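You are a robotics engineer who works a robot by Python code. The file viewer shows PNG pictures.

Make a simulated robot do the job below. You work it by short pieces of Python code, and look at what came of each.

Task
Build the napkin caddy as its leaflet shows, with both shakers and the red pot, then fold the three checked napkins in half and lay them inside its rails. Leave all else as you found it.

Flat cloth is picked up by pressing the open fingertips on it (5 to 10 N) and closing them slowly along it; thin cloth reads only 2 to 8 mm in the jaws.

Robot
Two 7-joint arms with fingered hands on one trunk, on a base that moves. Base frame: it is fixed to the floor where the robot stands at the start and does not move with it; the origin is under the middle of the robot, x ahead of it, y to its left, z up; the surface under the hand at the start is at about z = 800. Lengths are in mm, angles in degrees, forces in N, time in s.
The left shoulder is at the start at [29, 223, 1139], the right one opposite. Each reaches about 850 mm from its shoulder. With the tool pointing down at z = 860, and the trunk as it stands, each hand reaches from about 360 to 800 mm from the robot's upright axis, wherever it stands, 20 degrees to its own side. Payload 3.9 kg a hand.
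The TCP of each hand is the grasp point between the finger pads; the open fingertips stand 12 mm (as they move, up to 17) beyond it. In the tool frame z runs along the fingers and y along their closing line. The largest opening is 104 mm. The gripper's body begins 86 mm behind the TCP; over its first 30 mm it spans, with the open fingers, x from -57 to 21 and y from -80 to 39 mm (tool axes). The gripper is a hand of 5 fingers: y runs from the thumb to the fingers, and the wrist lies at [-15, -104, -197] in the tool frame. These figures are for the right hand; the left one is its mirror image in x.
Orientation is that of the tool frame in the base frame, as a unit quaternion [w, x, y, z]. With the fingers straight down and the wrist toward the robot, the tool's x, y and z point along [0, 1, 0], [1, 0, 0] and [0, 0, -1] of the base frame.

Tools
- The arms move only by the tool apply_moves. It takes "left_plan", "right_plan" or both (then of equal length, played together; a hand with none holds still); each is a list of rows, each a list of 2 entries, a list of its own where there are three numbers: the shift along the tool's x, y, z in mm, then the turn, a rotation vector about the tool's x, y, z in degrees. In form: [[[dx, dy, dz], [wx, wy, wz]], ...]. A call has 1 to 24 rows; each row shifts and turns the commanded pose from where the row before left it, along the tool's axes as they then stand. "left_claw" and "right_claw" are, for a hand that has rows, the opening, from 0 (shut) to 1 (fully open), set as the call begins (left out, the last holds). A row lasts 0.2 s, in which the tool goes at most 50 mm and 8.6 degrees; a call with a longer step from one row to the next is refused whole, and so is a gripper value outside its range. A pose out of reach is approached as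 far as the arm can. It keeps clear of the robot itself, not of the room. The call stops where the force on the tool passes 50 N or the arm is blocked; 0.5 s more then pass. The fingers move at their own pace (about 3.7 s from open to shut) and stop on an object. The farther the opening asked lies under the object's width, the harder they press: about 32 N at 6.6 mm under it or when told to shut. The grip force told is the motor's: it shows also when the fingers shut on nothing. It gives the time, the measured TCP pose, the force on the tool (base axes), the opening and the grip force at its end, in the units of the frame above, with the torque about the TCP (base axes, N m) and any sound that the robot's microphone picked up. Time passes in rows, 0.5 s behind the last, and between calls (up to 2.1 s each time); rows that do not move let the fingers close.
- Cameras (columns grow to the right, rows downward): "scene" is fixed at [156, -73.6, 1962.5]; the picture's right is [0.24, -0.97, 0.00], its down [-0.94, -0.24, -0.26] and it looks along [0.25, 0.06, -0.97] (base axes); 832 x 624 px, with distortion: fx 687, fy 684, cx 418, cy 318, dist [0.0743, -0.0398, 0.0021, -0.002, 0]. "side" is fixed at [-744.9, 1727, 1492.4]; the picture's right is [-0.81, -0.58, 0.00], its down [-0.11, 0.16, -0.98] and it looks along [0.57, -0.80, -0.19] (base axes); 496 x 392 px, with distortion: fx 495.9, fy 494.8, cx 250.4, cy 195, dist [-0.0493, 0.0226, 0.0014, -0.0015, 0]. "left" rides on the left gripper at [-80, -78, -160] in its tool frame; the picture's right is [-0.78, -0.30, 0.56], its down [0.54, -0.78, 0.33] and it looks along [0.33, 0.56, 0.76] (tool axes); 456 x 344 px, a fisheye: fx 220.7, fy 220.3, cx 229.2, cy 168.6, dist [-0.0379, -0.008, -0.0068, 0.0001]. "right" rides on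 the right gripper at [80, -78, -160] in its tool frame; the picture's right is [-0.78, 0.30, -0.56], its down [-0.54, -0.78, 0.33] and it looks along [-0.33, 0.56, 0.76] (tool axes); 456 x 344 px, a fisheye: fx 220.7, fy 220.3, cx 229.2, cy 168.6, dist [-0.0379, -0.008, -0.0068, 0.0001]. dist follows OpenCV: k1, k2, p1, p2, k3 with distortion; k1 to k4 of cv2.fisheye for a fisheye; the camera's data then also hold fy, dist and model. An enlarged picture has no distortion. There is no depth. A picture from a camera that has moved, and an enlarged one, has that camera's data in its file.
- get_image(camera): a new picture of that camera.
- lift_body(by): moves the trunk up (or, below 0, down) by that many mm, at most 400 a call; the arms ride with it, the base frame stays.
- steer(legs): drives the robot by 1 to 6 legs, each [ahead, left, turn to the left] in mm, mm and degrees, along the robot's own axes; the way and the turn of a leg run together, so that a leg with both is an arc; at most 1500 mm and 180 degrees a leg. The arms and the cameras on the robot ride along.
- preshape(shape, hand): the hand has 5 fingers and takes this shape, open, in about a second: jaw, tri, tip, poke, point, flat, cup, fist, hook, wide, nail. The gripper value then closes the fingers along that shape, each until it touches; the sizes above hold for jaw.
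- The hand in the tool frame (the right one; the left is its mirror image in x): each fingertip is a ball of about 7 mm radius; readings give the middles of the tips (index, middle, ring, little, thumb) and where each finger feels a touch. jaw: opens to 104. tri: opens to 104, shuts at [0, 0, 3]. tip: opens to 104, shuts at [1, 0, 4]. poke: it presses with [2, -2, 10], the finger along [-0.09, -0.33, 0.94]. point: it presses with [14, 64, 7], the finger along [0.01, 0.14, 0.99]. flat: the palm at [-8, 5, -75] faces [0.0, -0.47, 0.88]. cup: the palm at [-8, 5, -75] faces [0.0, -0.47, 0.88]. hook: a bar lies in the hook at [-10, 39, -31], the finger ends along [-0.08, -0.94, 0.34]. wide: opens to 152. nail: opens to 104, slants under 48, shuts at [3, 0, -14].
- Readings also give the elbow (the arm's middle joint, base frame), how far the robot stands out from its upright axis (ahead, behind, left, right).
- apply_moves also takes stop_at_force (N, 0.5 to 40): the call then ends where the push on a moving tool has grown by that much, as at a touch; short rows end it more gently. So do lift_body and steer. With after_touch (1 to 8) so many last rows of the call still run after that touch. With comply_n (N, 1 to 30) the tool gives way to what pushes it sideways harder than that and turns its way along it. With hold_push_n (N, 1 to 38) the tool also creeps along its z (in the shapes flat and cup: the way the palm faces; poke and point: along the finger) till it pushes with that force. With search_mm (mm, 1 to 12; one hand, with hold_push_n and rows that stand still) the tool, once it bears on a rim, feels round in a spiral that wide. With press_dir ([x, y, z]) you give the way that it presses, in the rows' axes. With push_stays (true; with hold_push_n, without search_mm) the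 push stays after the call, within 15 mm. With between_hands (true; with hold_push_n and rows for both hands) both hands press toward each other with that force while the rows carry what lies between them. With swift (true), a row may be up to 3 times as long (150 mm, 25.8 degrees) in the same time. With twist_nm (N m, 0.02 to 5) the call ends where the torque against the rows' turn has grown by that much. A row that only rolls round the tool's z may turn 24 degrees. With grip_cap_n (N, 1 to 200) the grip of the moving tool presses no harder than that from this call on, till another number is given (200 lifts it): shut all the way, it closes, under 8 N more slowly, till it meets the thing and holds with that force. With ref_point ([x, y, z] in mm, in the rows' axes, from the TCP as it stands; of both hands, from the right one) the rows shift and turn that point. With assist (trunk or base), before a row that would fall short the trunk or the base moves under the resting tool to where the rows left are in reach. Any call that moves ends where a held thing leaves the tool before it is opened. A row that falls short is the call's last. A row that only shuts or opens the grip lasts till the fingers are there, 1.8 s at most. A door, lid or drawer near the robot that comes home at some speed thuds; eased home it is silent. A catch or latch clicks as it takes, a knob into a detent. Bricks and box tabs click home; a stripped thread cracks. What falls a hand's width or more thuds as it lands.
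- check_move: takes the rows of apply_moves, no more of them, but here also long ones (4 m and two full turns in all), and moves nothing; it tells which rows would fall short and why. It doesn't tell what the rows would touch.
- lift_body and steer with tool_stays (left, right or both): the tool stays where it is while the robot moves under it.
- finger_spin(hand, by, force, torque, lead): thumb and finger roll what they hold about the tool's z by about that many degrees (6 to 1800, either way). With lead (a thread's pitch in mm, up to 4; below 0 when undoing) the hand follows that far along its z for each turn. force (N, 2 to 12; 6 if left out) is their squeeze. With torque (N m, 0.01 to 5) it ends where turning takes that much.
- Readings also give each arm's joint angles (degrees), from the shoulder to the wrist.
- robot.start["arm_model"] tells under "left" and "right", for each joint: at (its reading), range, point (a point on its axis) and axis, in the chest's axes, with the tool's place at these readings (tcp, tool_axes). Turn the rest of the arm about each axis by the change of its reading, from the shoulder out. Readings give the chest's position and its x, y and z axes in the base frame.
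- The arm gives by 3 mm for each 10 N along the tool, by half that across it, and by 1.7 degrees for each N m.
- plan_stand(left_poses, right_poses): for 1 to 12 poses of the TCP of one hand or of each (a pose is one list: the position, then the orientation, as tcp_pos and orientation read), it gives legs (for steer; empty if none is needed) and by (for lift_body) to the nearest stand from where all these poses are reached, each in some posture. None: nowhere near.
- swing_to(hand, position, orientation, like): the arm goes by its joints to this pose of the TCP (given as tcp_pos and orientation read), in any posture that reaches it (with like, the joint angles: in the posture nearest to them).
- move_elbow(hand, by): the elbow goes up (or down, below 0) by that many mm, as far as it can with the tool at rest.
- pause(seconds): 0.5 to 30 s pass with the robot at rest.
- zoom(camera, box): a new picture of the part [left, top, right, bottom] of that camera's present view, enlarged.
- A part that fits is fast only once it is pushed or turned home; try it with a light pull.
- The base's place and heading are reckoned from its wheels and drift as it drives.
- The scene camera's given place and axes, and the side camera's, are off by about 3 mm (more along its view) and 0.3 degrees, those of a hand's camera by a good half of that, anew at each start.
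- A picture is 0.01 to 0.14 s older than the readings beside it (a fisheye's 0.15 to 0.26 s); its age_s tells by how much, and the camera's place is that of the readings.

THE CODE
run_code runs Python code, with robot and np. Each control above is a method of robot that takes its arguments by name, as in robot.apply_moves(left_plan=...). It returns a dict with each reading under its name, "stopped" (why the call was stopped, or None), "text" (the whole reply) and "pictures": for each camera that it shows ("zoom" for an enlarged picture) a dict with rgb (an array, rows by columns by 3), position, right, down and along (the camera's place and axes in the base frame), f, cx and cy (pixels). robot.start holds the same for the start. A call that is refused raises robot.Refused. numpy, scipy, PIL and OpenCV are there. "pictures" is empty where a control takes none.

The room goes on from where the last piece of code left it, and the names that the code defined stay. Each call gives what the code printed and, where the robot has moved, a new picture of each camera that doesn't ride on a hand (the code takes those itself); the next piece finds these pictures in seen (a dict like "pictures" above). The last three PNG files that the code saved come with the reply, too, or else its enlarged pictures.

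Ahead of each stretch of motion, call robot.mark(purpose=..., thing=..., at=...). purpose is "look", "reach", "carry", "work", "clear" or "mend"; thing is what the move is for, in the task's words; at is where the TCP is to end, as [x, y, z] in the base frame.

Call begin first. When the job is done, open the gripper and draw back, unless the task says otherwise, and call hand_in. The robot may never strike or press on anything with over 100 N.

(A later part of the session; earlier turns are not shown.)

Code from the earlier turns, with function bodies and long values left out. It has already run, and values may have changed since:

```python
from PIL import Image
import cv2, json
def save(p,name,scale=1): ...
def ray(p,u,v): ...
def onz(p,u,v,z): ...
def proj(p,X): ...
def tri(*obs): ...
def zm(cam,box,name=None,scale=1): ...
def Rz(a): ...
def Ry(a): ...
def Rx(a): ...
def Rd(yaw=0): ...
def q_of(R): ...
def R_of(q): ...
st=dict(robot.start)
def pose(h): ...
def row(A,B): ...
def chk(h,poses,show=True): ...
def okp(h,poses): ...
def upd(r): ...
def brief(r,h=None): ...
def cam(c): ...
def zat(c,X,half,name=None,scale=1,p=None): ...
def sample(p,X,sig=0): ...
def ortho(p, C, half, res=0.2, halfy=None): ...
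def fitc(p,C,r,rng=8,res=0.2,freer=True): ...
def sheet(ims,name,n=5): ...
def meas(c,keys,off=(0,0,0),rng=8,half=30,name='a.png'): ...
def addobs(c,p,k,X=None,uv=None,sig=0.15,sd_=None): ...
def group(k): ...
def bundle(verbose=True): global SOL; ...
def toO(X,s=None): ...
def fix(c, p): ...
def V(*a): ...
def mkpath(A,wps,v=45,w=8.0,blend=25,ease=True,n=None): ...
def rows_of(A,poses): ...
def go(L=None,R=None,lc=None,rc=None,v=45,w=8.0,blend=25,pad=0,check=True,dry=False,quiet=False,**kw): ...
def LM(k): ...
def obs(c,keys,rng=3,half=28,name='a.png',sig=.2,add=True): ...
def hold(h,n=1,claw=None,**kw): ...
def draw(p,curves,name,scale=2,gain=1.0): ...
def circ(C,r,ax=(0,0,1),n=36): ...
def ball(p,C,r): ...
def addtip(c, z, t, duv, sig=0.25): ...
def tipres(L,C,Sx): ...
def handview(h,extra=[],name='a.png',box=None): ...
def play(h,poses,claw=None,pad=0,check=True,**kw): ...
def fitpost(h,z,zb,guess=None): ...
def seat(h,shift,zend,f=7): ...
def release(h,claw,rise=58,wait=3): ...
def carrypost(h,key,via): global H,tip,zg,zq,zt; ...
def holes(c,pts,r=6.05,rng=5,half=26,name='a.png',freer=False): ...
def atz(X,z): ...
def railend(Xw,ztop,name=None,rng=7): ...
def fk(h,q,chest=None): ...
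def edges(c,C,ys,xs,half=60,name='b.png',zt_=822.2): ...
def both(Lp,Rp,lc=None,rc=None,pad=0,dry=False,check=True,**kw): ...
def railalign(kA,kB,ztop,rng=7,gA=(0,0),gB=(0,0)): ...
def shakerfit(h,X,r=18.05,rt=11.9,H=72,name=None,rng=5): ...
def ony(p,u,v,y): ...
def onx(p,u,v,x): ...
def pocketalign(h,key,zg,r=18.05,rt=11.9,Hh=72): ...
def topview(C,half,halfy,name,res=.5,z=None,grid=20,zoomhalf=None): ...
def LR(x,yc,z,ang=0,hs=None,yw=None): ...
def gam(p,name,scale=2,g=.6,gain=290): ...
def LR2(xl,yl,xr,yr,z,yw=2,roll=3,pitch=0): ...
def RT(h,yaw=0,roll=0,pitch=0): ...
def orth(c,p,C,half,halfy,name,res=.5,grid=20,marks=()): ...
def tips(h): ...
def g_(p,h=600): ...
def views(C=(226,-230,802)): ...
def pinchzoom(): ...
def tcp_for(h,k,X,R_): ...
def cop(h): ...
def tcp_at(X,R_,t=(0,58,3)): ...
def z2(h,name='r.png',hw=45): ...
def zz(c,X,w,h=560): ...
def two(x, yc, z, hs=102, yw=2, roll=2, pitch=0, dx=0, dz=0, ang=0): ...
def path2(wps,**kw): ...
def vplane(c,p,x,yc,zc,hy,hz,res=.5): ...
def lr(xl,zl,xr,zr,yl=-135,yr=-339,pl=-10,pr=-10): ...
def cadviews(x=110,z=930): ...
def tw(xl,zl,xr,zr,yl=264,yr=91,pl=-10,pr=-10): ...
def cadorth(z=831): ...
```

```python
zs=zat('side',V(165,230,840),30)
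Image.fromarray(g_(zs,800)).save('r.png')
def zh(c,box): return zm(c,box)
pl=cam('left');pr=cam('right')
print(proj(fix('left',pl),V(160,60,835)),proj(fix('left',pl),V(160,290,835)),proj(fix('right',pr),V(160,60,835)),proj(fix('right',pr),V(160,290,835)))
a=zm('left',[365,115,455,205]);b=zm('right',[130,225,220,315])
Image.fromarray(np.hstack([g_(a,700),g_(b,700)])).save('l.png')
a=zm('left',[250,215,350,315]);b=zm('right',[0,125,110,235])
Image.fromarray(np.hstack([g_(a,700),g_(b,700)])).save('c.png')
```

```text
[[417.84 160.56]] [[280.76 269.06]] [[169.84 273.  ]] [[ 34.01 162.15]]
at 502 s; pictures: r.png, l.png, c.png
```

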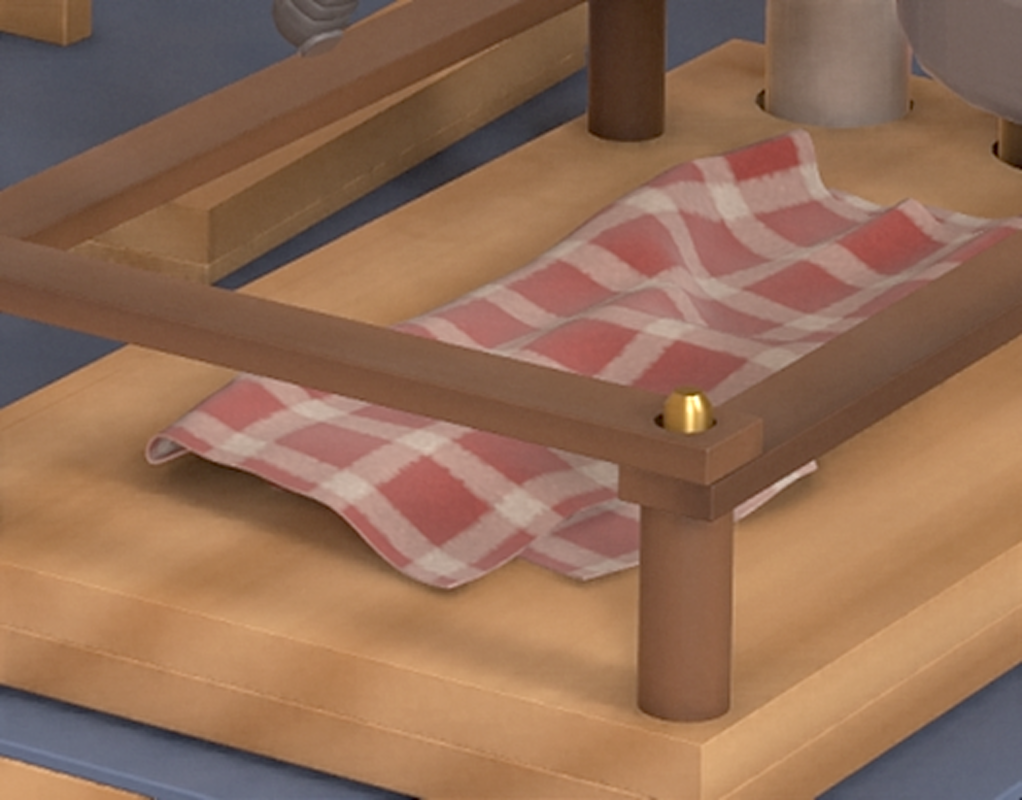

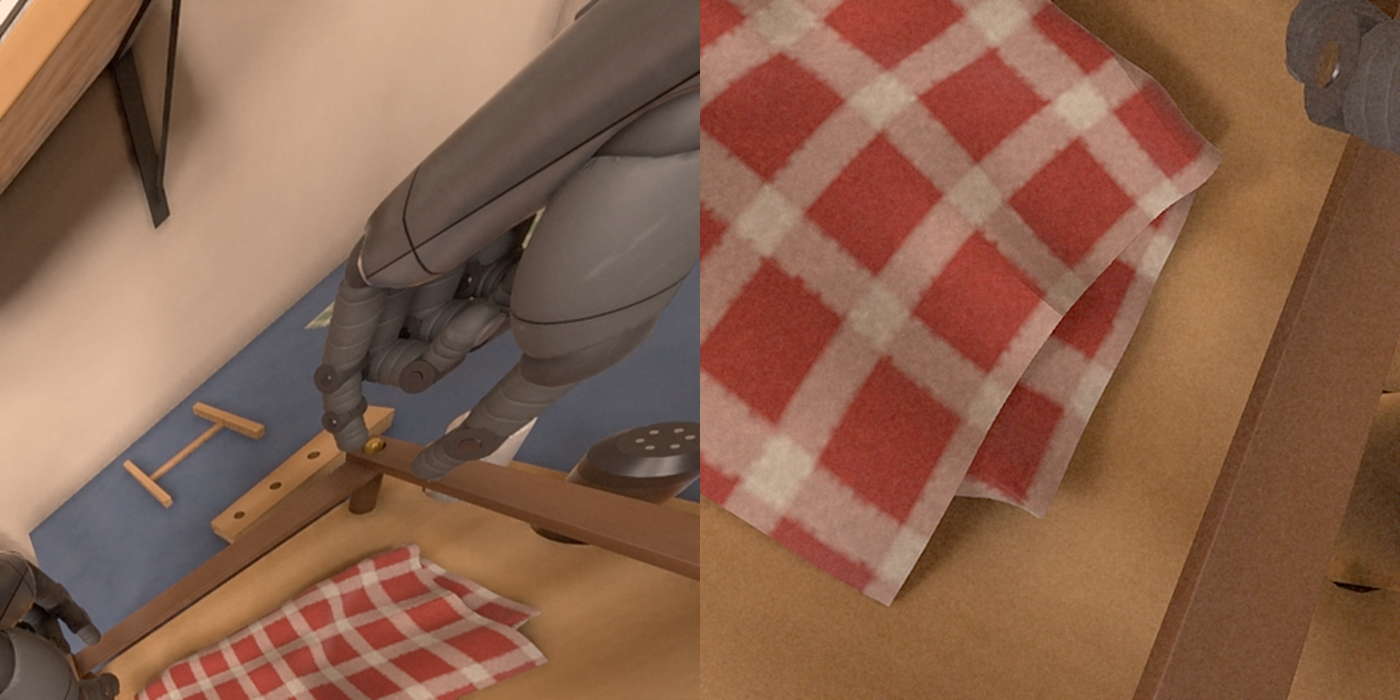

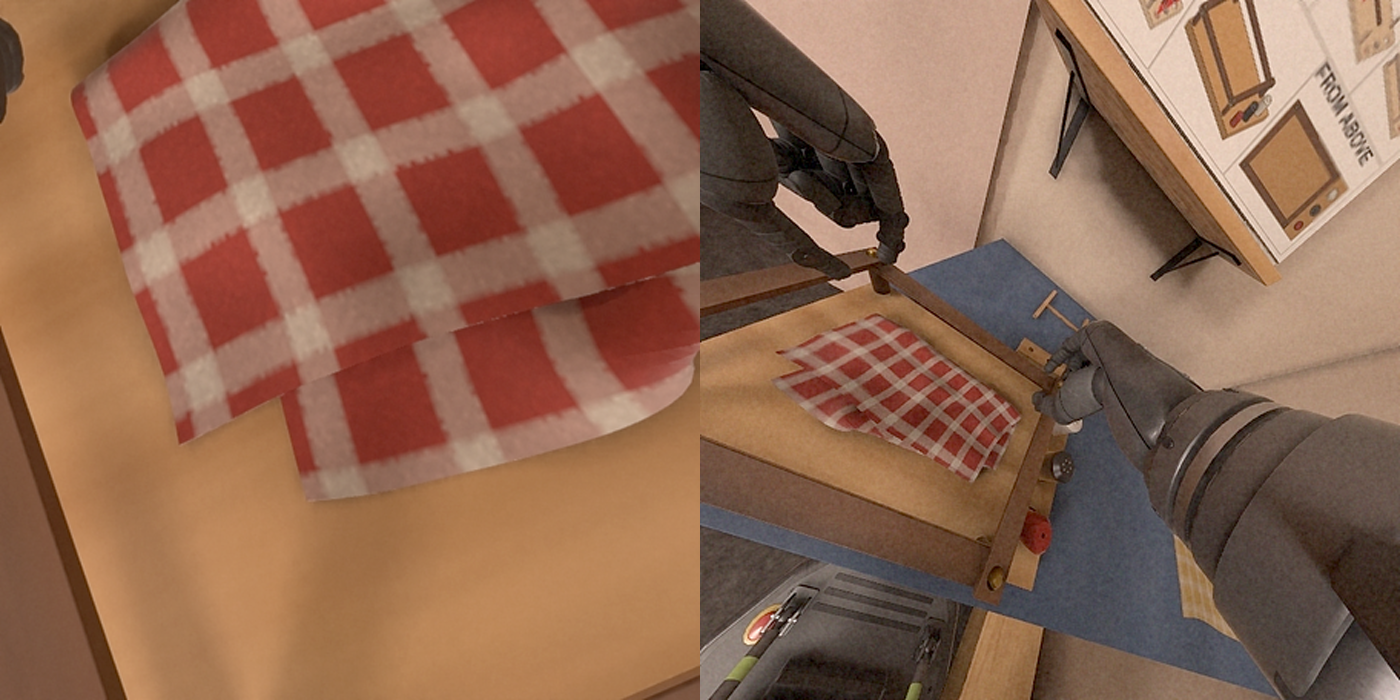

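```python
def hmodel(h,ix=None,th=None):
    ft=np.array(st[h+'_fingertips']); s=1 if h=='left' else -1
    iy=ft[0][1] if ix is None else ix; ty=ft[4][1] if th is None else th
    k=(iy-7)/52.; m=(-ty-8)/52.
    S=[]
    def ch(pts,rs,n=4):
        for a,b,ra,rb in zip(pts,pts[1:],rs,rs[1:]):
            for t in np.linspace(0,1,n): S.append((*((1-t)*np.array(a,float)+t*np.array(b,float)),(1-t)*ra+t*rb))
    ch([(0,iy,3.5),(-2,19+36*k,-14-5*k),(-3,30+20*k,-40-5*k),(-5,22,-85)],[7.5,9,10,12])
    ch([(0,ty,3),(0,-22-36*m,-19-5*m),(0,-36-16*m,-52-5*m),(0,-35,-95)],[7.5,10,16,20])
    ch([(9,-4,-48),(11,10,-42),(12,30,-50),(14,22,-90)],[7.5,9,10,12])
    ch([(25,-7,-56),(27,7,-46),(29,27,-52),(31,20,-92)],[7.5,9,10,12])
    ch([(37,-8,-62),(41,4,-56),(44,20,-62),(46,14,-96)],[7.5,8.5,9,12])
    S.append((-80,-78,-165,24))
    S=np.array(S);S[:,0]*=s;return S
BOX={'near':([49,13,875],[71,342,883]),'far':([245,13,875],[267,342,883]),'rs':([49,13,883],[267,36,891]),'ls':([49,319,883],[267,342,891]),
 'p1':([52,16,830],[68,33,897]),'p2':([248,16,830],[264,33,897]),'p3':([52,322,830],[68,339,897]),'p4':([248,322,830],[264,339,897]),'shk':([60,-45,830],[255,0,890])}
def clr(h,P,ix=None,th=None):
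    S=hmodel(h,ix,th);C=P[0]+S[:,:3]@P[1].T;o={}
    for k,(a,b) in BOX.items():
        d=np.linalg.norm(np.maximum(np.maximum(np.array(a)-C,C-np.array(b)),0),axis=1)-S[:,3]
        o[k]=(round(d.min(),1),int(d.argmin()))
    return sorted(o.items(),key=lambda x:x[1])[:3],'low',np.round(np.sort(C[:,2]-S[:,3])[[0,1,3,6]],1)
def overlay(p,h,H=800):
    im=g_(p,H).copy();sc=H/p['rgb'].shape[0];S=hmodel(h);P=pose(h);C=P[0]+S[:,:3]@P[1].T
    for c,r in zip(C,S[:,3]):
        u=proj(p,c)[0]*sc;u2=proj(p,c+r*np.array(p['right']))[0]*sc
        cv2.circle(im,(int(u[0]),int(u[1])),int(np.linalg.norm(u2-u)),(0,255,255),1)
    return im
a=fix('side',zat('side',V(205,285,990),30)); b=fix('right',zm('right',[20,0,130,110])); c=fix('scene',zat('scene',V(190,290,990),70))
Image.fromarray(np.hstack([overlay(a,'left',650),overlay(b,'left',650)])).save('l.png')
Image.fromarray(overlay(c,'left',650)).save('c.png')
```

```text
at 502 s; pictures: l.png, c.png
```

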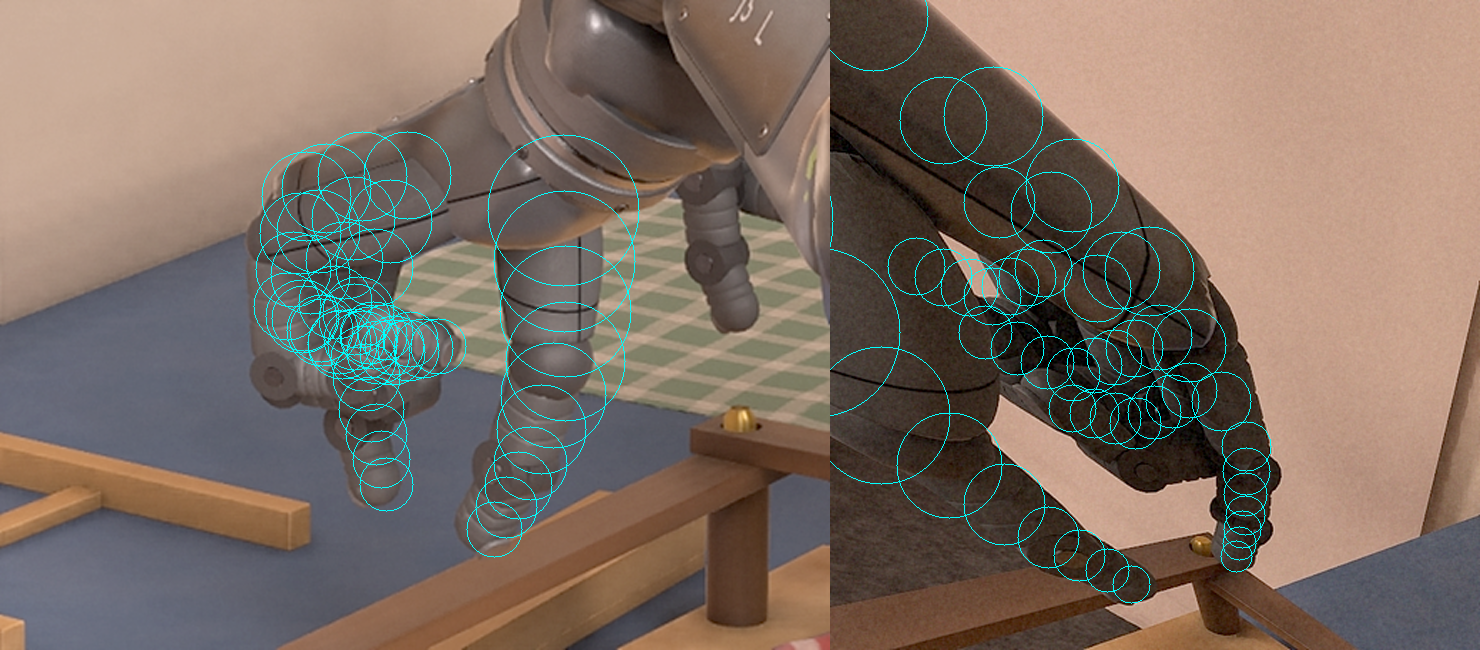

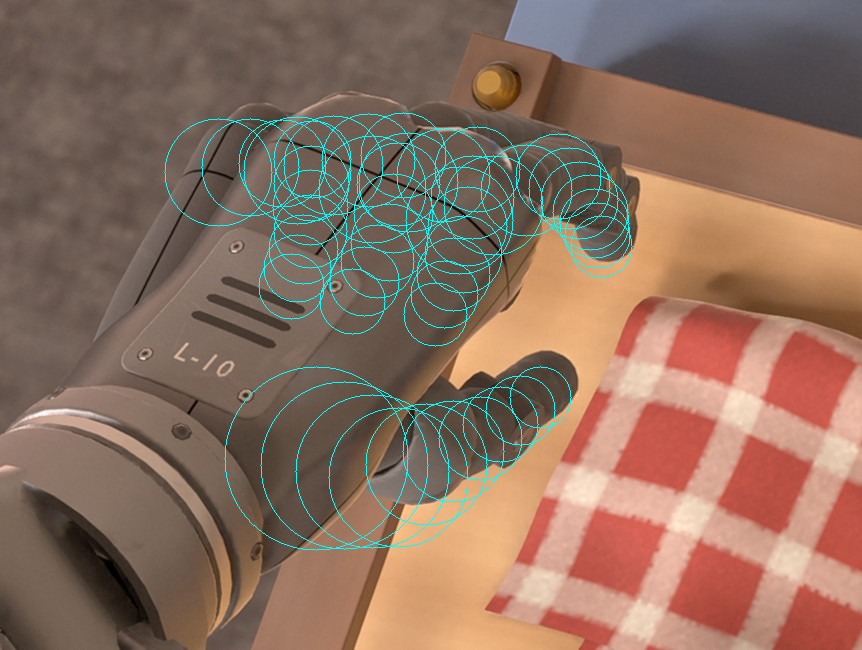

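```python
def T(p,u,v,H=650): s=H/p['rgb'].shape[0]; return (p,u/s,v/s)
P=pose('left')
for (u1,v1),(u2,v2) in [((275,378),(310,470)),((352,432),(438,470)),((345,480),(432,522)),((487,465),(245,553))]:
    X=tri(T(a,u1,v1),T(b,u2,v2)); X=X[0] if isinstance(X,tuple) else X
    print(np.round(P[1].T@(X-P[0]),1))
# right hand seen from the left camera, and left hand from side, enlarged
Image.fromarray(np.hstack([g_(a,800),g_(b,800)])).save('l.png')
```

```text
[ 31.3  21.2 -25. ]
[  3.7  37.  -17.6]
[ 5.6 32.9  0.6]
[  3.2 -23.5 -14.7]
at 502 s; pictures: l.png
```

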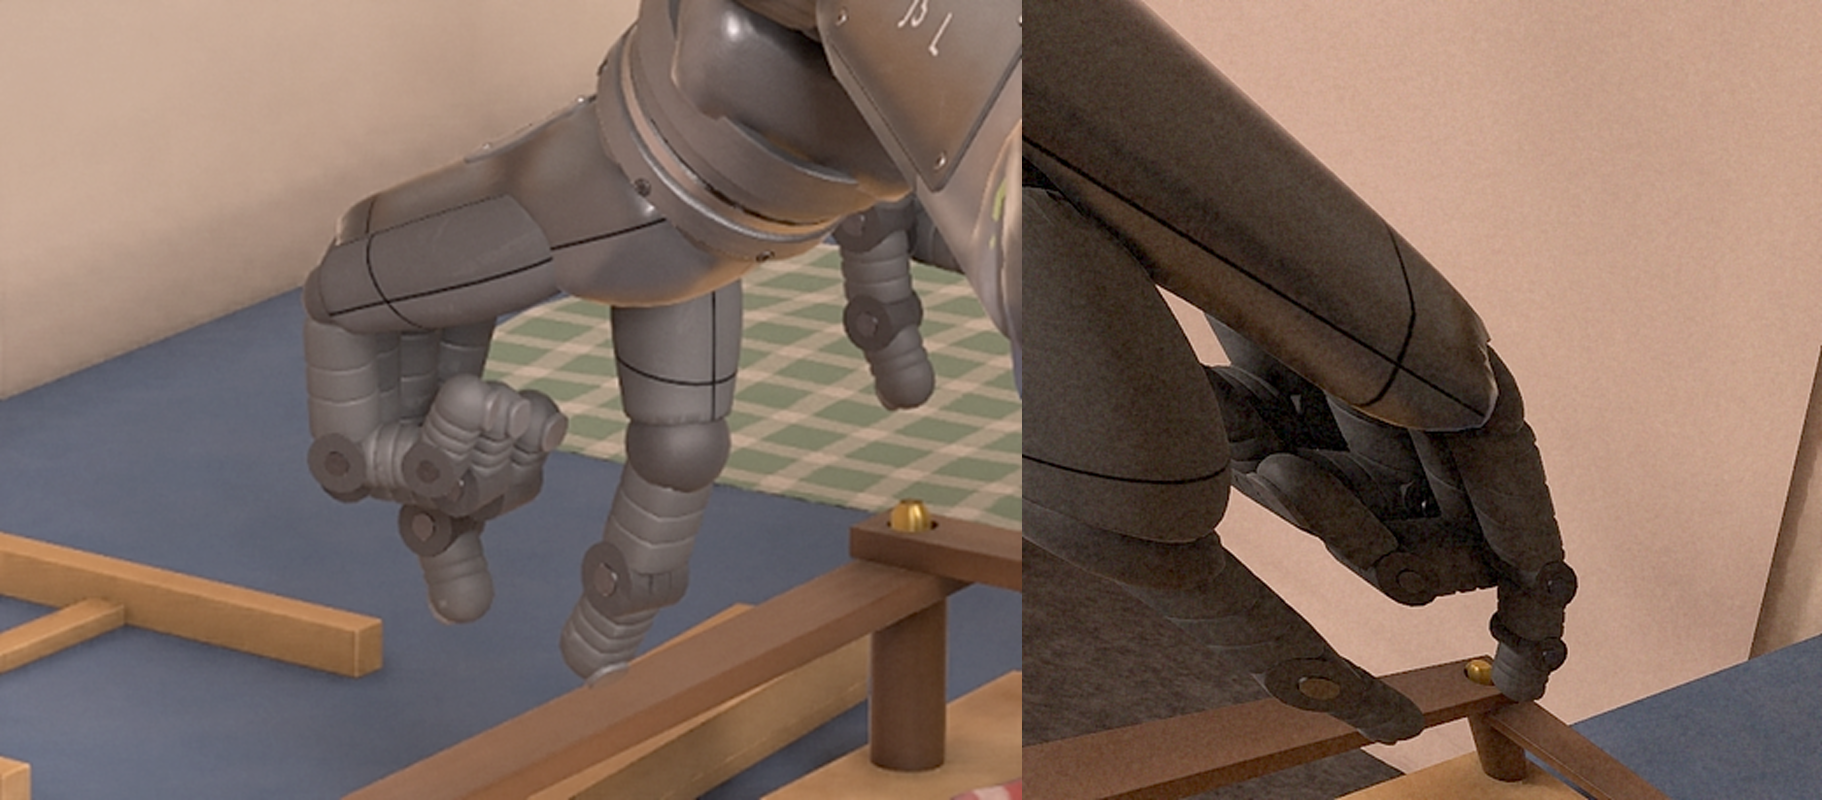

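```python
def onx(p,u,v,xt,H=800):
    o,d=ray(*T(p,u,v,H));o=P[1].T@(o-P[0]);d=P[1].T@d;return np.round(o+d*(xt-o[0])/d[0],1)
print('little PIP',onx(a,335,463,52),'DIP',onx(a,428,468,48),'MCP',onx(a,335,290,52),'tip',onx(a,462,402,37.5))
print('ring DIP',onx(a,455,492,34),'mid low',onx(a,505,492,10),'mid tip',onx(a,540,415,9.3))
print('mid DIP',onx(b,388,580,3),'idx PIP',onx(b,535,583,-9),'idx DIP',onx(b,530,655,-7),onx(a,420,527,7),'idx tip',onx(a,462,592,0),'MCP',onx(b,470,390,-8))
print('th IP',onx(a,603,577,9),onx(b,298,688,-9),'th MCP',onx(a,680,452,0),'tip',onx(a,597,652,0))
```

```text
little PIP [ 52.   17.  -45.3] DIP [ 48.   -5.5 -50.7] MCP [ 52.   19.9 -84.6] tip [ 37.5  -5.  -62.7]
ring DIP [ 34.   -1.9 -39.5] mid low [ 10.    3.6 -30. ] mid tip [  9.3  -4.  -50.8]
mid DIP [  3.    2.9 -33. ] idx PIP [ -9.   34.6 -35.2] idx DIP [ -7.   27.4 -10.7] [  7.   29.2 -11.5] idx tip [ 0.  21.8  3.9] MCP [ -8.   32.5 -78.8]
th IP [  9.  -24.2 -19.3] [ -9.  -31.2 -19.3] th MCP [  0.  -35.5 -50.1] tip [  0.  -17.    4.2]
at 502 s; pictures: none, as the robot has not moved
```

```python
def hmodel(h,ix=None,th=None):
    ft=np.array(st[h+'_fingertips']); s=1 if h=='left' else -1
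    iy=ft[0][1] if ix is None else ix; ty=ft[4][1] if th is None else th
    k=(iy-7)/52.; m=(-ty-8)/52.
    S=[]
    def ch(pts,rs,n=4):
        for a,b,ra,rb in zip(pts,pts[1:],rs,rs[1:]):
            for t in np.linspace(0,1,n): S.append((*((1-t)*np.array(a,float)+t*np.array(b,float)),(1-t)*ra+t*rb))
    ch([(0,iy,3.5),(-1,20+37*k,-10-8*k),(-2,30+20*k,-34-8*k),(-5,31,-79)],[7.5,9,10,12])
    ch([(0,ty,3),(0,-19-37*m,-18-6*m),(0,-32-16*m,-50-5*m),(0,-35,-95)],[7.5,10,12,17])
    ch([(9,-4,-48),(10,3,-32),(12,28,-30),(13,31,-78)],[7.5,8.5,9.5,12])
    ch([(25,-7,-56),(27,-1,-39),(29,23,-36),(30,27,-80)],[7.5,8.5,9.5,12])
    ch([(37,-7,-62),(41,-5,-50),(44,17,-45),(47,20,-85)],[7.5,8,9,11])
    S.append((-80,-78,-165,24))
    S=np.array(S);S[:,0]*=s;return S
Image.fromarray(np.hstack([overlay(a,'left',650),overlay(b,'left',650)])).save('l.png')
IC=(0,7,3.8)
for h,yaw,roll,pit in [('left',0,-25,8),('left',0,-30,10),('left',0,-35,10),('left',-15,-30,10),('left',15,-30,10),('right',0,10,10),('right',10,12,15)]:
    R_=RT(h,yaw,roll,pit)
    print(h,yaw,roll,pit)
    for X in [(150,297,838),(122,289,838)]:
        print('   ',clr(h,(tcp_at(X,R_,IC),R_),7,-8))
print(RT('left',0,-30,10).round(2))
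```

```text
left 0 -25 8
    ([('ls', (np.float64(-0.6), 55)), ('near', (np.float64(36.6), 19)), ('far', (np.float64(51.8), 10))], 'low', array([830.8, 833.1, 836.5, 839.3]))
    ([('ls', (np.float64(3.9), 55)), ('near', (np.float64(9.5), 19)), ('p3', (np.float64(43.7), 14))], 'low', array([830.8, 833.1, 836.5, 839.3]))
left 0 -30 10
    ([('ls', (np.float64(2.5), 55)), ('near', (np.float64(38.4), 19)), ('far', (np.float64(48.2), 11))], 'low', array([830.8, 833.3, 835.8, 839.1]))
    ([('ls', (np.float64(8.6), 55)), ('near', (np.float64(10.9), 19)), ('p3', (np.float64(45.0), 12))], 'low', array([830.8, 833.3, 835.8, 839.1]))
left 0 -35 10
    ([('ls', (np.float64(7.1), 55)), ('near', (np.float64(38.1), 19)), ('far', (np.float64(47.1), 11))], 'low', array([830.7, 833.1, 835.4, 838.6]))
    ([('near', (np.float64(10.3), 19)), ('ls', (np.float64(13.9), 55)), ('p3', (np.float64(45.1), 12))], 'low', array([830.7, 833.1, 835.4, 838.6]))
left -15 -30 10
    ([('ls', (np.float64(6.3), 55)), ('near', (np.float64(31.7), 19)), ('p3', (np.float64(53.4), 19))], 'low', array([830.8, 833.3, 835.8, 839.1]))
    ([('near', (np.float64(4.6), 19)), ('ls', (np.float64(13.3), 55)), ('p3', (np.float64(39.7), 15))], 'low', array([830.8, 833.3, 835.8, 839.1]))
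left 15 -30 10
    ([('ls', (np.float64(-0.0), 43)), ('far', (np.float64(39.0), 11)), ('near', (np.float64(47.0), 19))], 'low', array([830.8, 833.3, 835.8, 839.1]))
    ([('ls', (np.float64(5.2), 55)), ('near', (np.float64(19.4), 19)), ('p3', (np.float64(48.2), 12))], 'low', array([830.8, 833.3, 835.8, 839.1]))
right 0 10 10
    ([('ls', (np.float64(16.7), 9)), ('near', (np.float64(39.8), 19)), ('far', (np.float64(51.1), 10))], 'low', array([830.8, 833.8, 837.2, 840.4]))
    ([('near', (np.float64(13.2), 18)), ('ls', (np.float64(24.7), 9)), ('p3', (np.float64(38.0), 19))], 'low', array([830.8, 833.8, 837.2, 840.4]))
right 10 12 15
    ([('ls', (np.float64(11.4), 9)), ('far', (np.float64(40.1), 47)), ('near', (np.float64(47.7), 18))], 'low', array([830.8, 833.5, 836.2, 841.8]))
    ([('ls', (np.float64(19.4), 9)), ('near', (np.float64(19.8), 18)), ('p3', (np.float64(45.3), 15))], 'low', array([830.8, 833.5, 836.2, 841.8]))
[[ 0.    0.98 -0.17]
 [ 0.87  0.09  0.49]
 [ 0.5  -0.15 -0.85]]
at 502 s; pictures: l.png
```

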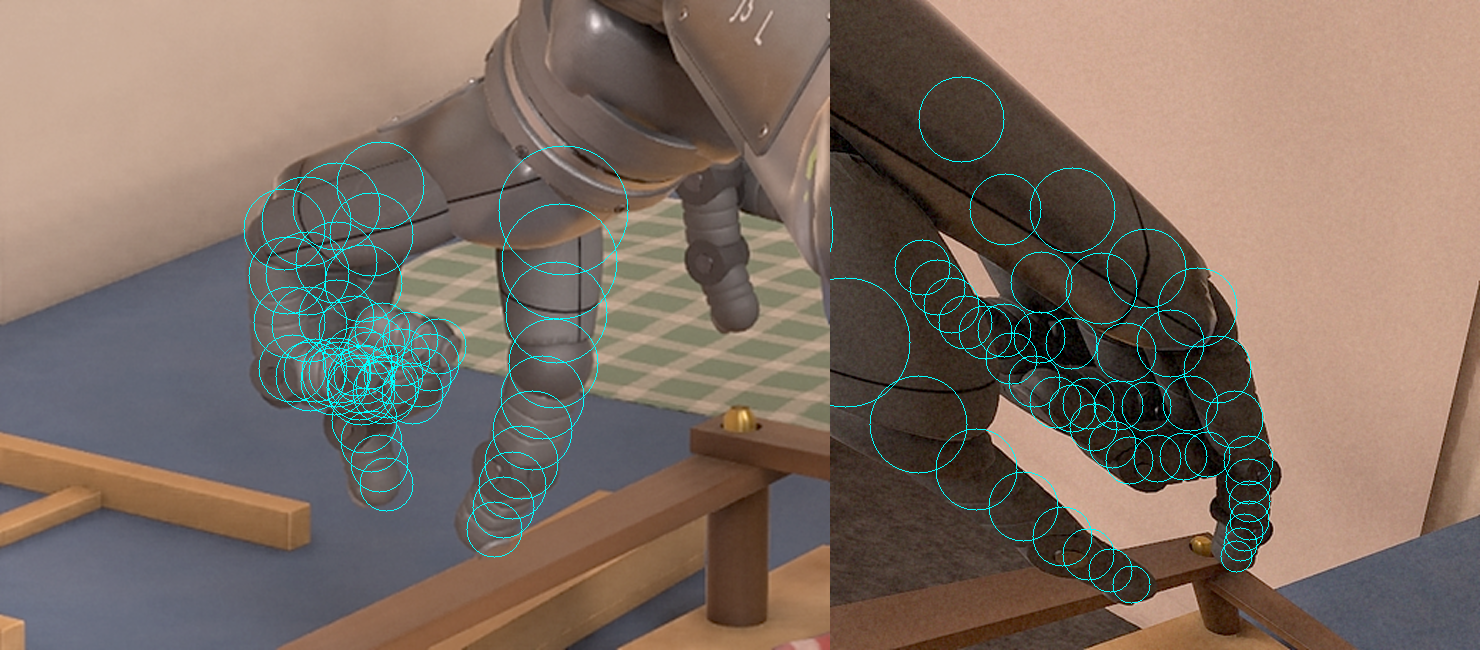

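```python
RA=RT('right',15,10,18)
A0=V(146,291,838);A1=V(123,286,838)
for X in (A0,A1): print(clr('right',(tcp_at(X,RA,IC),RA),7,-8))
pA=tcp_at(A0+V(0,0,22),RA,IC);print(pA)
Lw=[(V(170,390,990),RT('left',-5,4,-8)),(V(130,490,1000),RT('left',0,4,-8))]
Rw=[(V(175,170,950),RT('right',10,6,4)),(pA+V(0,-12,55),RA),(pA,RA)]
go(L=Lw,R=Rw,dry=True)
pp=mkpath(pose('right'),Rw);print([clr('right',q,7,-8)[0][0] for q in pp])
print(robot.check_move(right_plan=rows_of(pose('right'),[(tcp_at(A1,RA,IC),RA)]))['text'])
```

```text
([('ls', (np.float64(11.6), 10)), ('far', (np.float64(37.9), 47)), ('near', (np.float64(47.3), 18))], 'low', array([830.8, 833.2, 835.8, 842.7]))
([('ls', (np.float64(16.5), 10)), ('near', (np.float64(24.5), 18)), ('p3', (np.float64(49.9), 15))], 'low', array([830.8, 833.2, 835.8, 842.7]))
[140.96 288.61 865.69]
CHECK 8 right hand would fall short: row 7, 8 (row 7: joint 2 at its end (1 is at the shoulder); short by 15.0 mm and 0.0 degrees; no clear posture reaches the last pose from here; it does with the base 100.0 mm ahead and 0.0 to the left; it does with the tool turned by [14.0, 4.0, -5.0] degrees about the base axes; with assist the robot looks for a place from which the rows are in reach)
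left fingertips at the last pose, as now bent (base frame): [[149.0, 490.0, 999.0], [120.0, 502.0, 1046.0], [116.0, 519.0, 1053.0], [114.0, 531.0, 1058.0], [111.0, 490.0, 995.0]]
right fingertips at the last pose, as now bent (base frame): [[158.0, 295.0, 857.0], [157.0, 276.0, 911.0], [160.0, 259.0, 916.0], [164.0, 247.0, 921.0], [121.0, 283.0, 870.0]]
[('far', (np.float64(62.0), 0)), ('far', (np.float64(70.5), 0)), ('far', (np.float64(78.8), 1)), ('far', (np.float64(79.4), 3)), ('far', (np.float64(79.1), 31)), ('ls', (np.float64(43.6), 2)), ('ls', (np.float64(18.8), 5)), ('ls', (np.float64(12.3), 7))]
every row is in reach
right fingertips at the last pose, as now bent (base frame): [[135.0, 290.0, 835.0], [134.0, 272.0, 889.0], [137.0, 254.0, 894.0], [141.0, 242.0, 899.0], [98.0, 278.0, 848.0]]
at 502 s; pictures: scene, side
```

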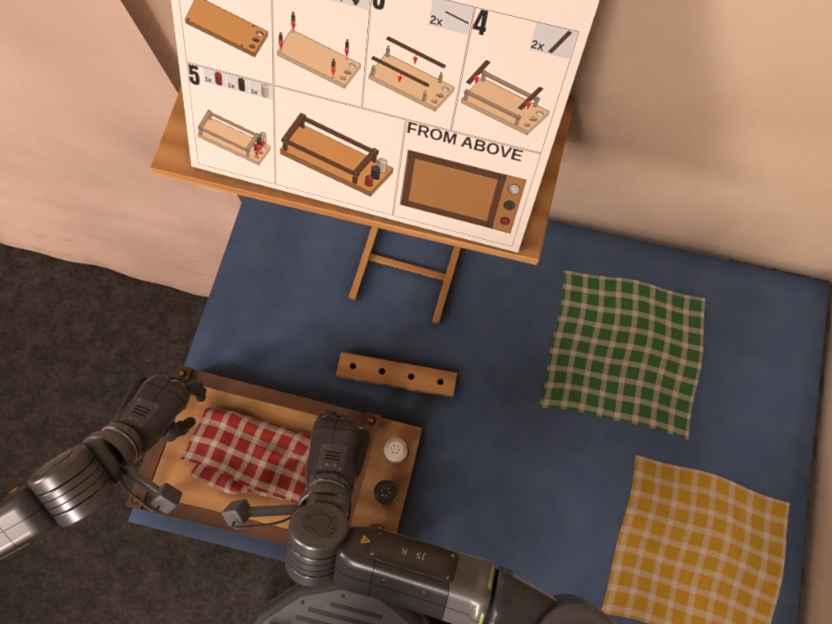

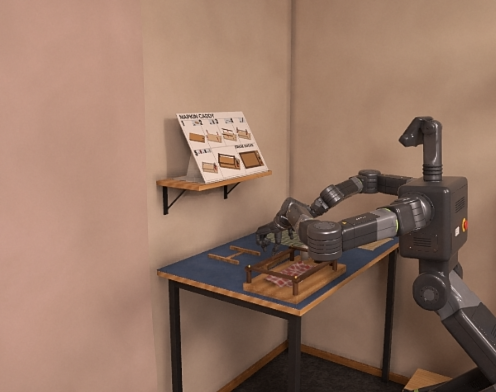

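```python
for yaw,roll,pit in [(20,20,15),(25,22,15),(30,25,15),(20,28,15)]:
    RA=RT('right',yaw,roll,pit)
    print(yaw,roll,pit,[clr('right',(tcp_at(X,RA,IC),RA),7,-8) for X in (A0,A1)])
    pA=tcp_at(A0+V(0,0,22),RA,IC)
    Rw=[(V(175,170,950),RT('right',14,12,4)),(pA+V(0,-12,55),RA),(pA,RA),(tcp_at(A0-V(0,0,4),RA,IC),RA),(tcp_at(A1-V(0,0,4),RA,IC),RA)]
    print(robot.check_move(right_plan=rows_of(pose('right'),mkpath(pose('right'),Rw)))['text'][:200])
```

```text
20 20 15 [([('ls', (np.float64(16.8), 9)), ('far', (np.float64(32.9), 47)), ('near', (np.float64(48.7), 18))], 'low', array([830.8, 833.4, 836.1, 841.3])), ([('ls', (np.float64(21.8), 9)), ('near', (np.float64(25.7), 18)), ('p3', (np.float64(52.3), 12))], 'low', array([830.8, 833.4, 836.1, 841.3]))]
every row is in reach
right fingertips at the last pose, as now bent (base frame): [[135.0, 292.0, 832.0], [136.0, 264.0, 882.0], [140.0, 245.0, 883.0], [145.0, 234.0, 886.0], [99.0, 275.0, 843.0]]
25 22 15 [([('ls', (np.float64(14.9), 9)), ('far', (np.float64(26.9), 59)), ('p4', (np.float64(50.5), 11))], 'low', array([830.8, 833.4, 836. , 841.1])), ([('ls', (np.float64(19.9), 9)), ('near', (np.float64(28.5), 18)), ('far', (np.float64(48.9), 59))], 'low', array([830.8, 833.4, 836. , 841.1]))]
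every row is in reach
right fingertips at the last pose, as now bent (base frame): [[134.0, 293.0, 832.0], [138.0, 263.0, 880.0], [144.0, 246.0, 881.0], [150.0, 234.0, 884.0], [100.0, 273.0, 842.0]]
30 25 15 [([('ls', (np.float64(13.5), 9)), ('far', (np.float64(20.1), 59)), ('p4', (np.float64(48.1), 11))], 'low', array([830.8, 833.3, 835.9, 840.9])), ([('ls', (np.float64(18.5), 9)), ('near', (np.float64(31.5), 17)), ('far', (np.float64(42.4), 59))], 'low', array([830.8, 833.3, 835.9, 840.9]))]
every row is in reach
right fingertips at the last pose, as now bent (base frame): [[134.0, 294.0, 832.0], [141.0, 263.0, 879.0], [149.0, 245.0, 879.0], [156.0, 235.0, 880.0], [102.0, 270.0, 842.0]]
20 28 15 [([('ls', (np.float64(22.5), 9)), ('far', (np.float64(27.6), 59)), ('near', (np.float64(50.8), 18))], 'low', array([830.8, 833.3, 835.8, 840.6])), ([('ls', (np.float64(27.5), 9)), ('near', (np.float64(27.8), 18)), ('far', (np.float64(50.4), 59))], 'low', array([830.8, 833.3, 835.8, 840.6]))]
every row is in reach
right fingertips at the last pose, as now bent (base frame): [[135.0, 293.0, 832.0], [138.0, 258.0, 878.0], [142.0, 240.0, 876.0], [147.0, 228.0, 877.0], [99.0, 274.0, 842.0]]
at 502 s; pictures: scene, side
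```

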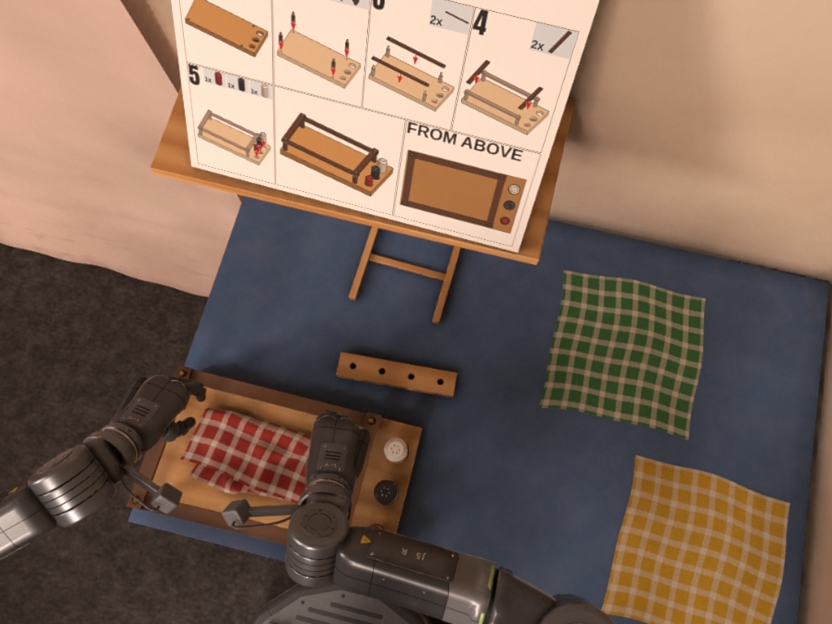

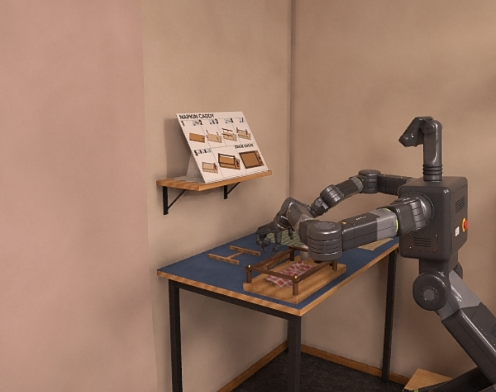

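```python
RA=RT('right',20,20,16)
pA=tcp_at(A0+V(0,0,20),RA,IC)
Rw=[(V(175,160,950),RT('right',14,12,4)),(pA+V(0,-15,50),RA),(pA,RA)]
Lw=[(V(175,400,985),RT('left',-5,4,-8)),(V(150,480,1000),RT('left',0,4,-8))]
robot.mark(purpose='reach',thing='red checked napkin',at=[float(x) for x in tcp_at(A0,RA,IC)])
r=go(L=Lw,R=Rw,rc=0,v=38,pad=3)
print(tips('right'),st['right_fingertips'])
pr=cam('right')
i2=orth('right',pr,(158,230,832),100,120,None,res=.33,marks=tips('right'))
zs=zat('side',V(150,270,860),30)
Image.fromarray(np.hstack([i2[:600],g_(zs,600)])).save('c.png')
Image.fromarray(g_(pr,600)).save('r.png')
```

```text
left pos [151.1, 480.5, 1000.4] F [0.7, -0.2, 0.3] T [0.03, 0.11, 0.02] open 22.6 grip 0.0 q [78.6, 93.2, -66.7, 106.2, 84.9, -52.9, 16.5] elbow [-277.0, 550.0, 1143.0]
right pos [141.7, 287.6, 863.7] F [0.4, 0.9, 0.4] T [-0.12, 0.07, 0.04] open 0.0 grip 3.5 q [83.3, -18.0, -88.4, 55.9, 71.7, -60.3, 60.6] elbow [28.0, -101.0, 1079.0]
t 504.9 stopped None base [-302.7, 1.6, 0.8] chest [-312.0, 2.2, 1137.4]
  > left joints allow a turn about the tool's z of: [170.0, -170.0]
  > right joints allow a turn about the tool's z of: [10.0, -60.0]
[array([142.54, 291.63, 859.88]), array([158.9 , 268.7 , 905.61]), array([133.86, 284.48, 861.32])] [[2.0, 3.4, 4.0], [-7.9, -3.8, -48.3], [-25.2, -7.1, -56.9], [-37.0, -8.4, -63.3], [-1.1, -7.5, 4.4]]
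at 507 s; pictures: scene, side, c.png, r.png
```

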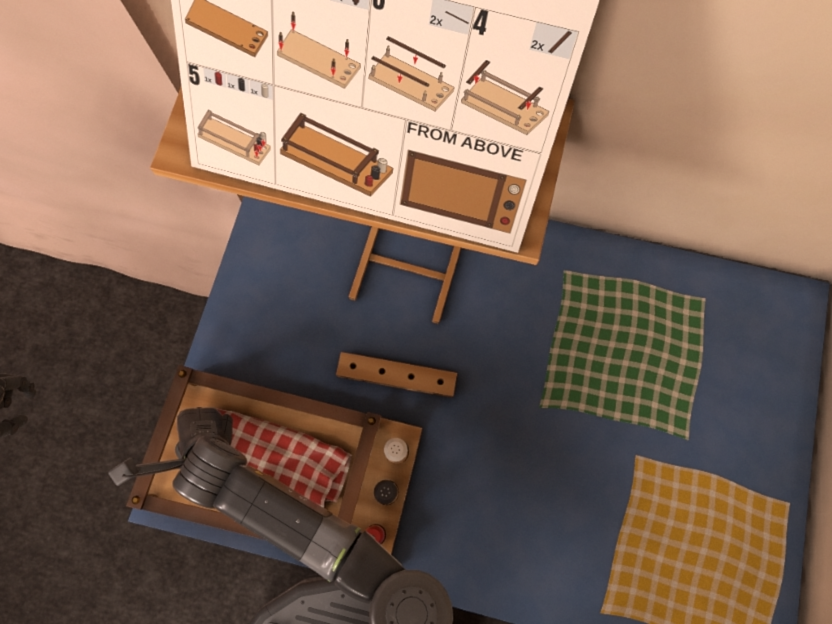

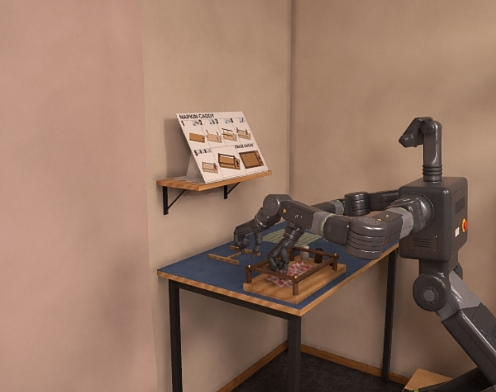

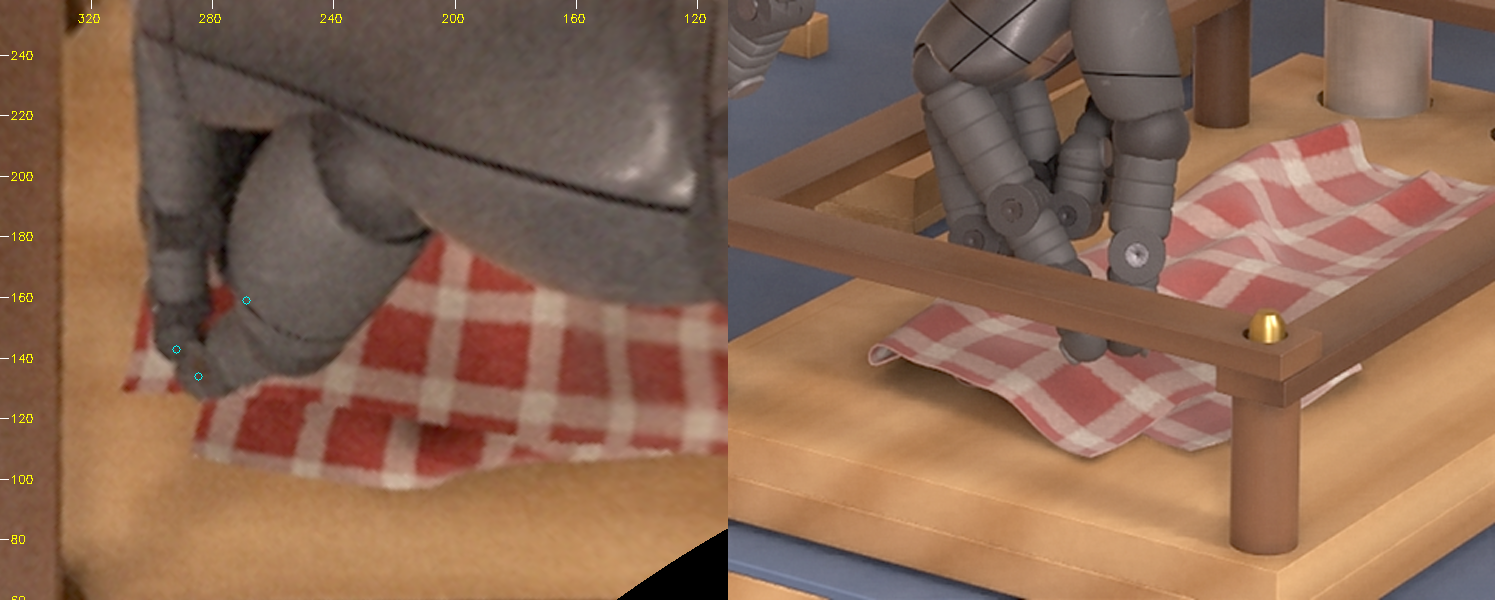

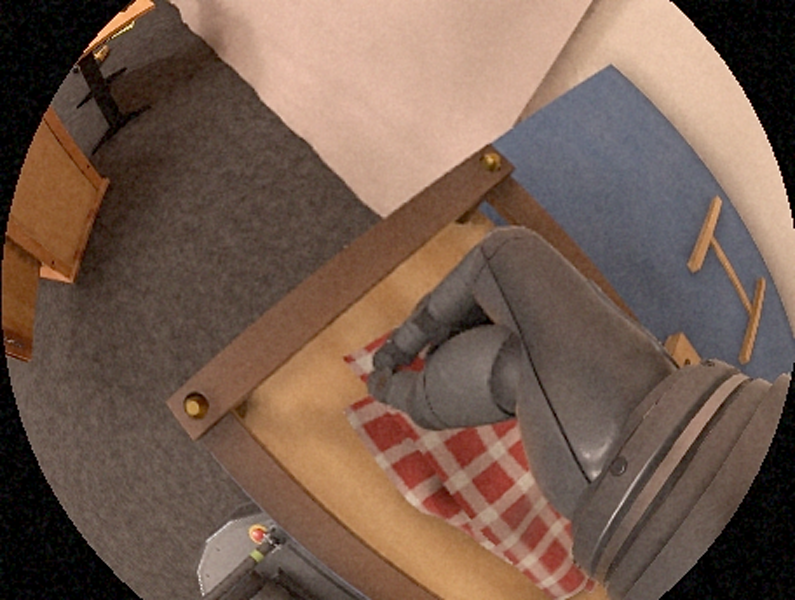

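```python
IC=(2,3.4,4.0)
RA=RT('right',20,20,21)
A0=V(148,294,838.5)
print(clr('right',(tcp_at(A0,RA,IC),RA)),clr('right',(tcp_at(A0-V(24,0,0),RA,IC),RA)))
robot.mark(purpose='work',thing='red checked napkin',at=[float(x) for x in tcp_at(A0-V(22,0,0),RA,IC)])
go(R=[(tcp_at(A0+V(0,0,8),RA,IC),RA),(tcp_at(A0+V(0,0,1),RA,IC),RA)],v=10,stop_at_force=3)
pd=[float(x) for x in RA.T@V(0,0,-1)]
r=hold('right',4,hold_push_n=3,press_dir=pd);print(tips('right'))
p0=pose('right')
r=play('right',[(p0[0]+V(-d,0,0),p0[1]) for d in (3,8,13,18,22)],pad=2,hold_push_n=3,press_dir=pd);print(tips('right'))
pr=cam('right')
i2=orth('right',pr,(158,230,832),100,120,None,res=.33,marks=tips('right'))
zs=zat('side',V(150,270,860),30)
Image.fromarray(np.hstack([i2[:600],g_(zs,600)])).save('c.png')
```

```text
([('ls', (np.float64(12.3), 10)), ('far', (np.float64(18.9), 59)), ('p4', (np.float64(38.0), 11))], 'low', array([830.8, 832.6, 834.9, 841.4])) ([('ls', (np.float64(12.3), 10)), ('near', (np.float64(35.4), 17)), ('far', (np.float64(41.9), 59))], 'low', array([830.8, 832.6, 834.9, 841.4]))
right pos [147.5, 290.1, 843.6] F [0.5, 0.8, 0.5] T [-0.12, 0.07, 0.05] open 0.0 grip 6.4 q [80.6, -22.4, -86.2, 43.7, 76.8, -61.4, 49.0] elbow [15.0, -78.0, 1068.0]
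t 510.1 stopped None base [-302.7, 1.6, 0.8] chest [-312.0, 2.2, 1137.4]
  > right joints allow a turn about the tool's z of: [0.0, -40.0]
right pos [147.7, 290.5, 842.2] F [0.7, 0.4, 5.5] T [-0.1, 0.13, 0.08] open 0.0 grip 6.8 q [80.4, -22.5, -86.2, 43.3, 76.7, -61.1, 48.7] elbow [15.0, -77.0, 1067.0]
t 511.8 stopped None base [-302.7, 1.6, 0.8] chest [-312.7, 2.1, 1137.5]
  > right joints allow a turn about the tool's z of: [0.0, -40.0]
[[2.0, 1.8, 4.5], [-8.3, -1.8, -56.4], [-25.5, -5.3, -63.9], [-36.9, -6.4, -70.8], [-1.6, -7.0, 4.0]]
[array([146.55, 293.87, 838.35]), array([173.97, 272.09, 889.36]), array([140.59, 286.76, 840.46])]
right pos [126.4, 290.2, 843.2] F [1.3, 1.0, 3.4] T [-0.12, 0.06, 0.04] open 0.0 grip 7.2 q [80.2, -20.1, -87.3, 51.6, 74.1, -61.8, 55.3] elbow [20.0, -90.0, 1064.0]
t 513.5 stopped None base [-302.7, 1.6, 0.8] chest [-312.2, 2.1, 1137.4]
  > right joints allow a turn about the tool's z of: [10.0, -50.0]
[[2.6, 3.1, 4.1], [-8.6, -2.0, -59.1], [-25.0, -3.5, -65.5], [-35.9, -6.3, -71.6], [-1.9, -4.3, 4.0]]
[array([126.34, 294.59, 839.47]), array([153.69, 270.97, 892.76]), array([121.64, 287.38, 840.46])]
at 516 s; pictures: scene, side, c.png
```

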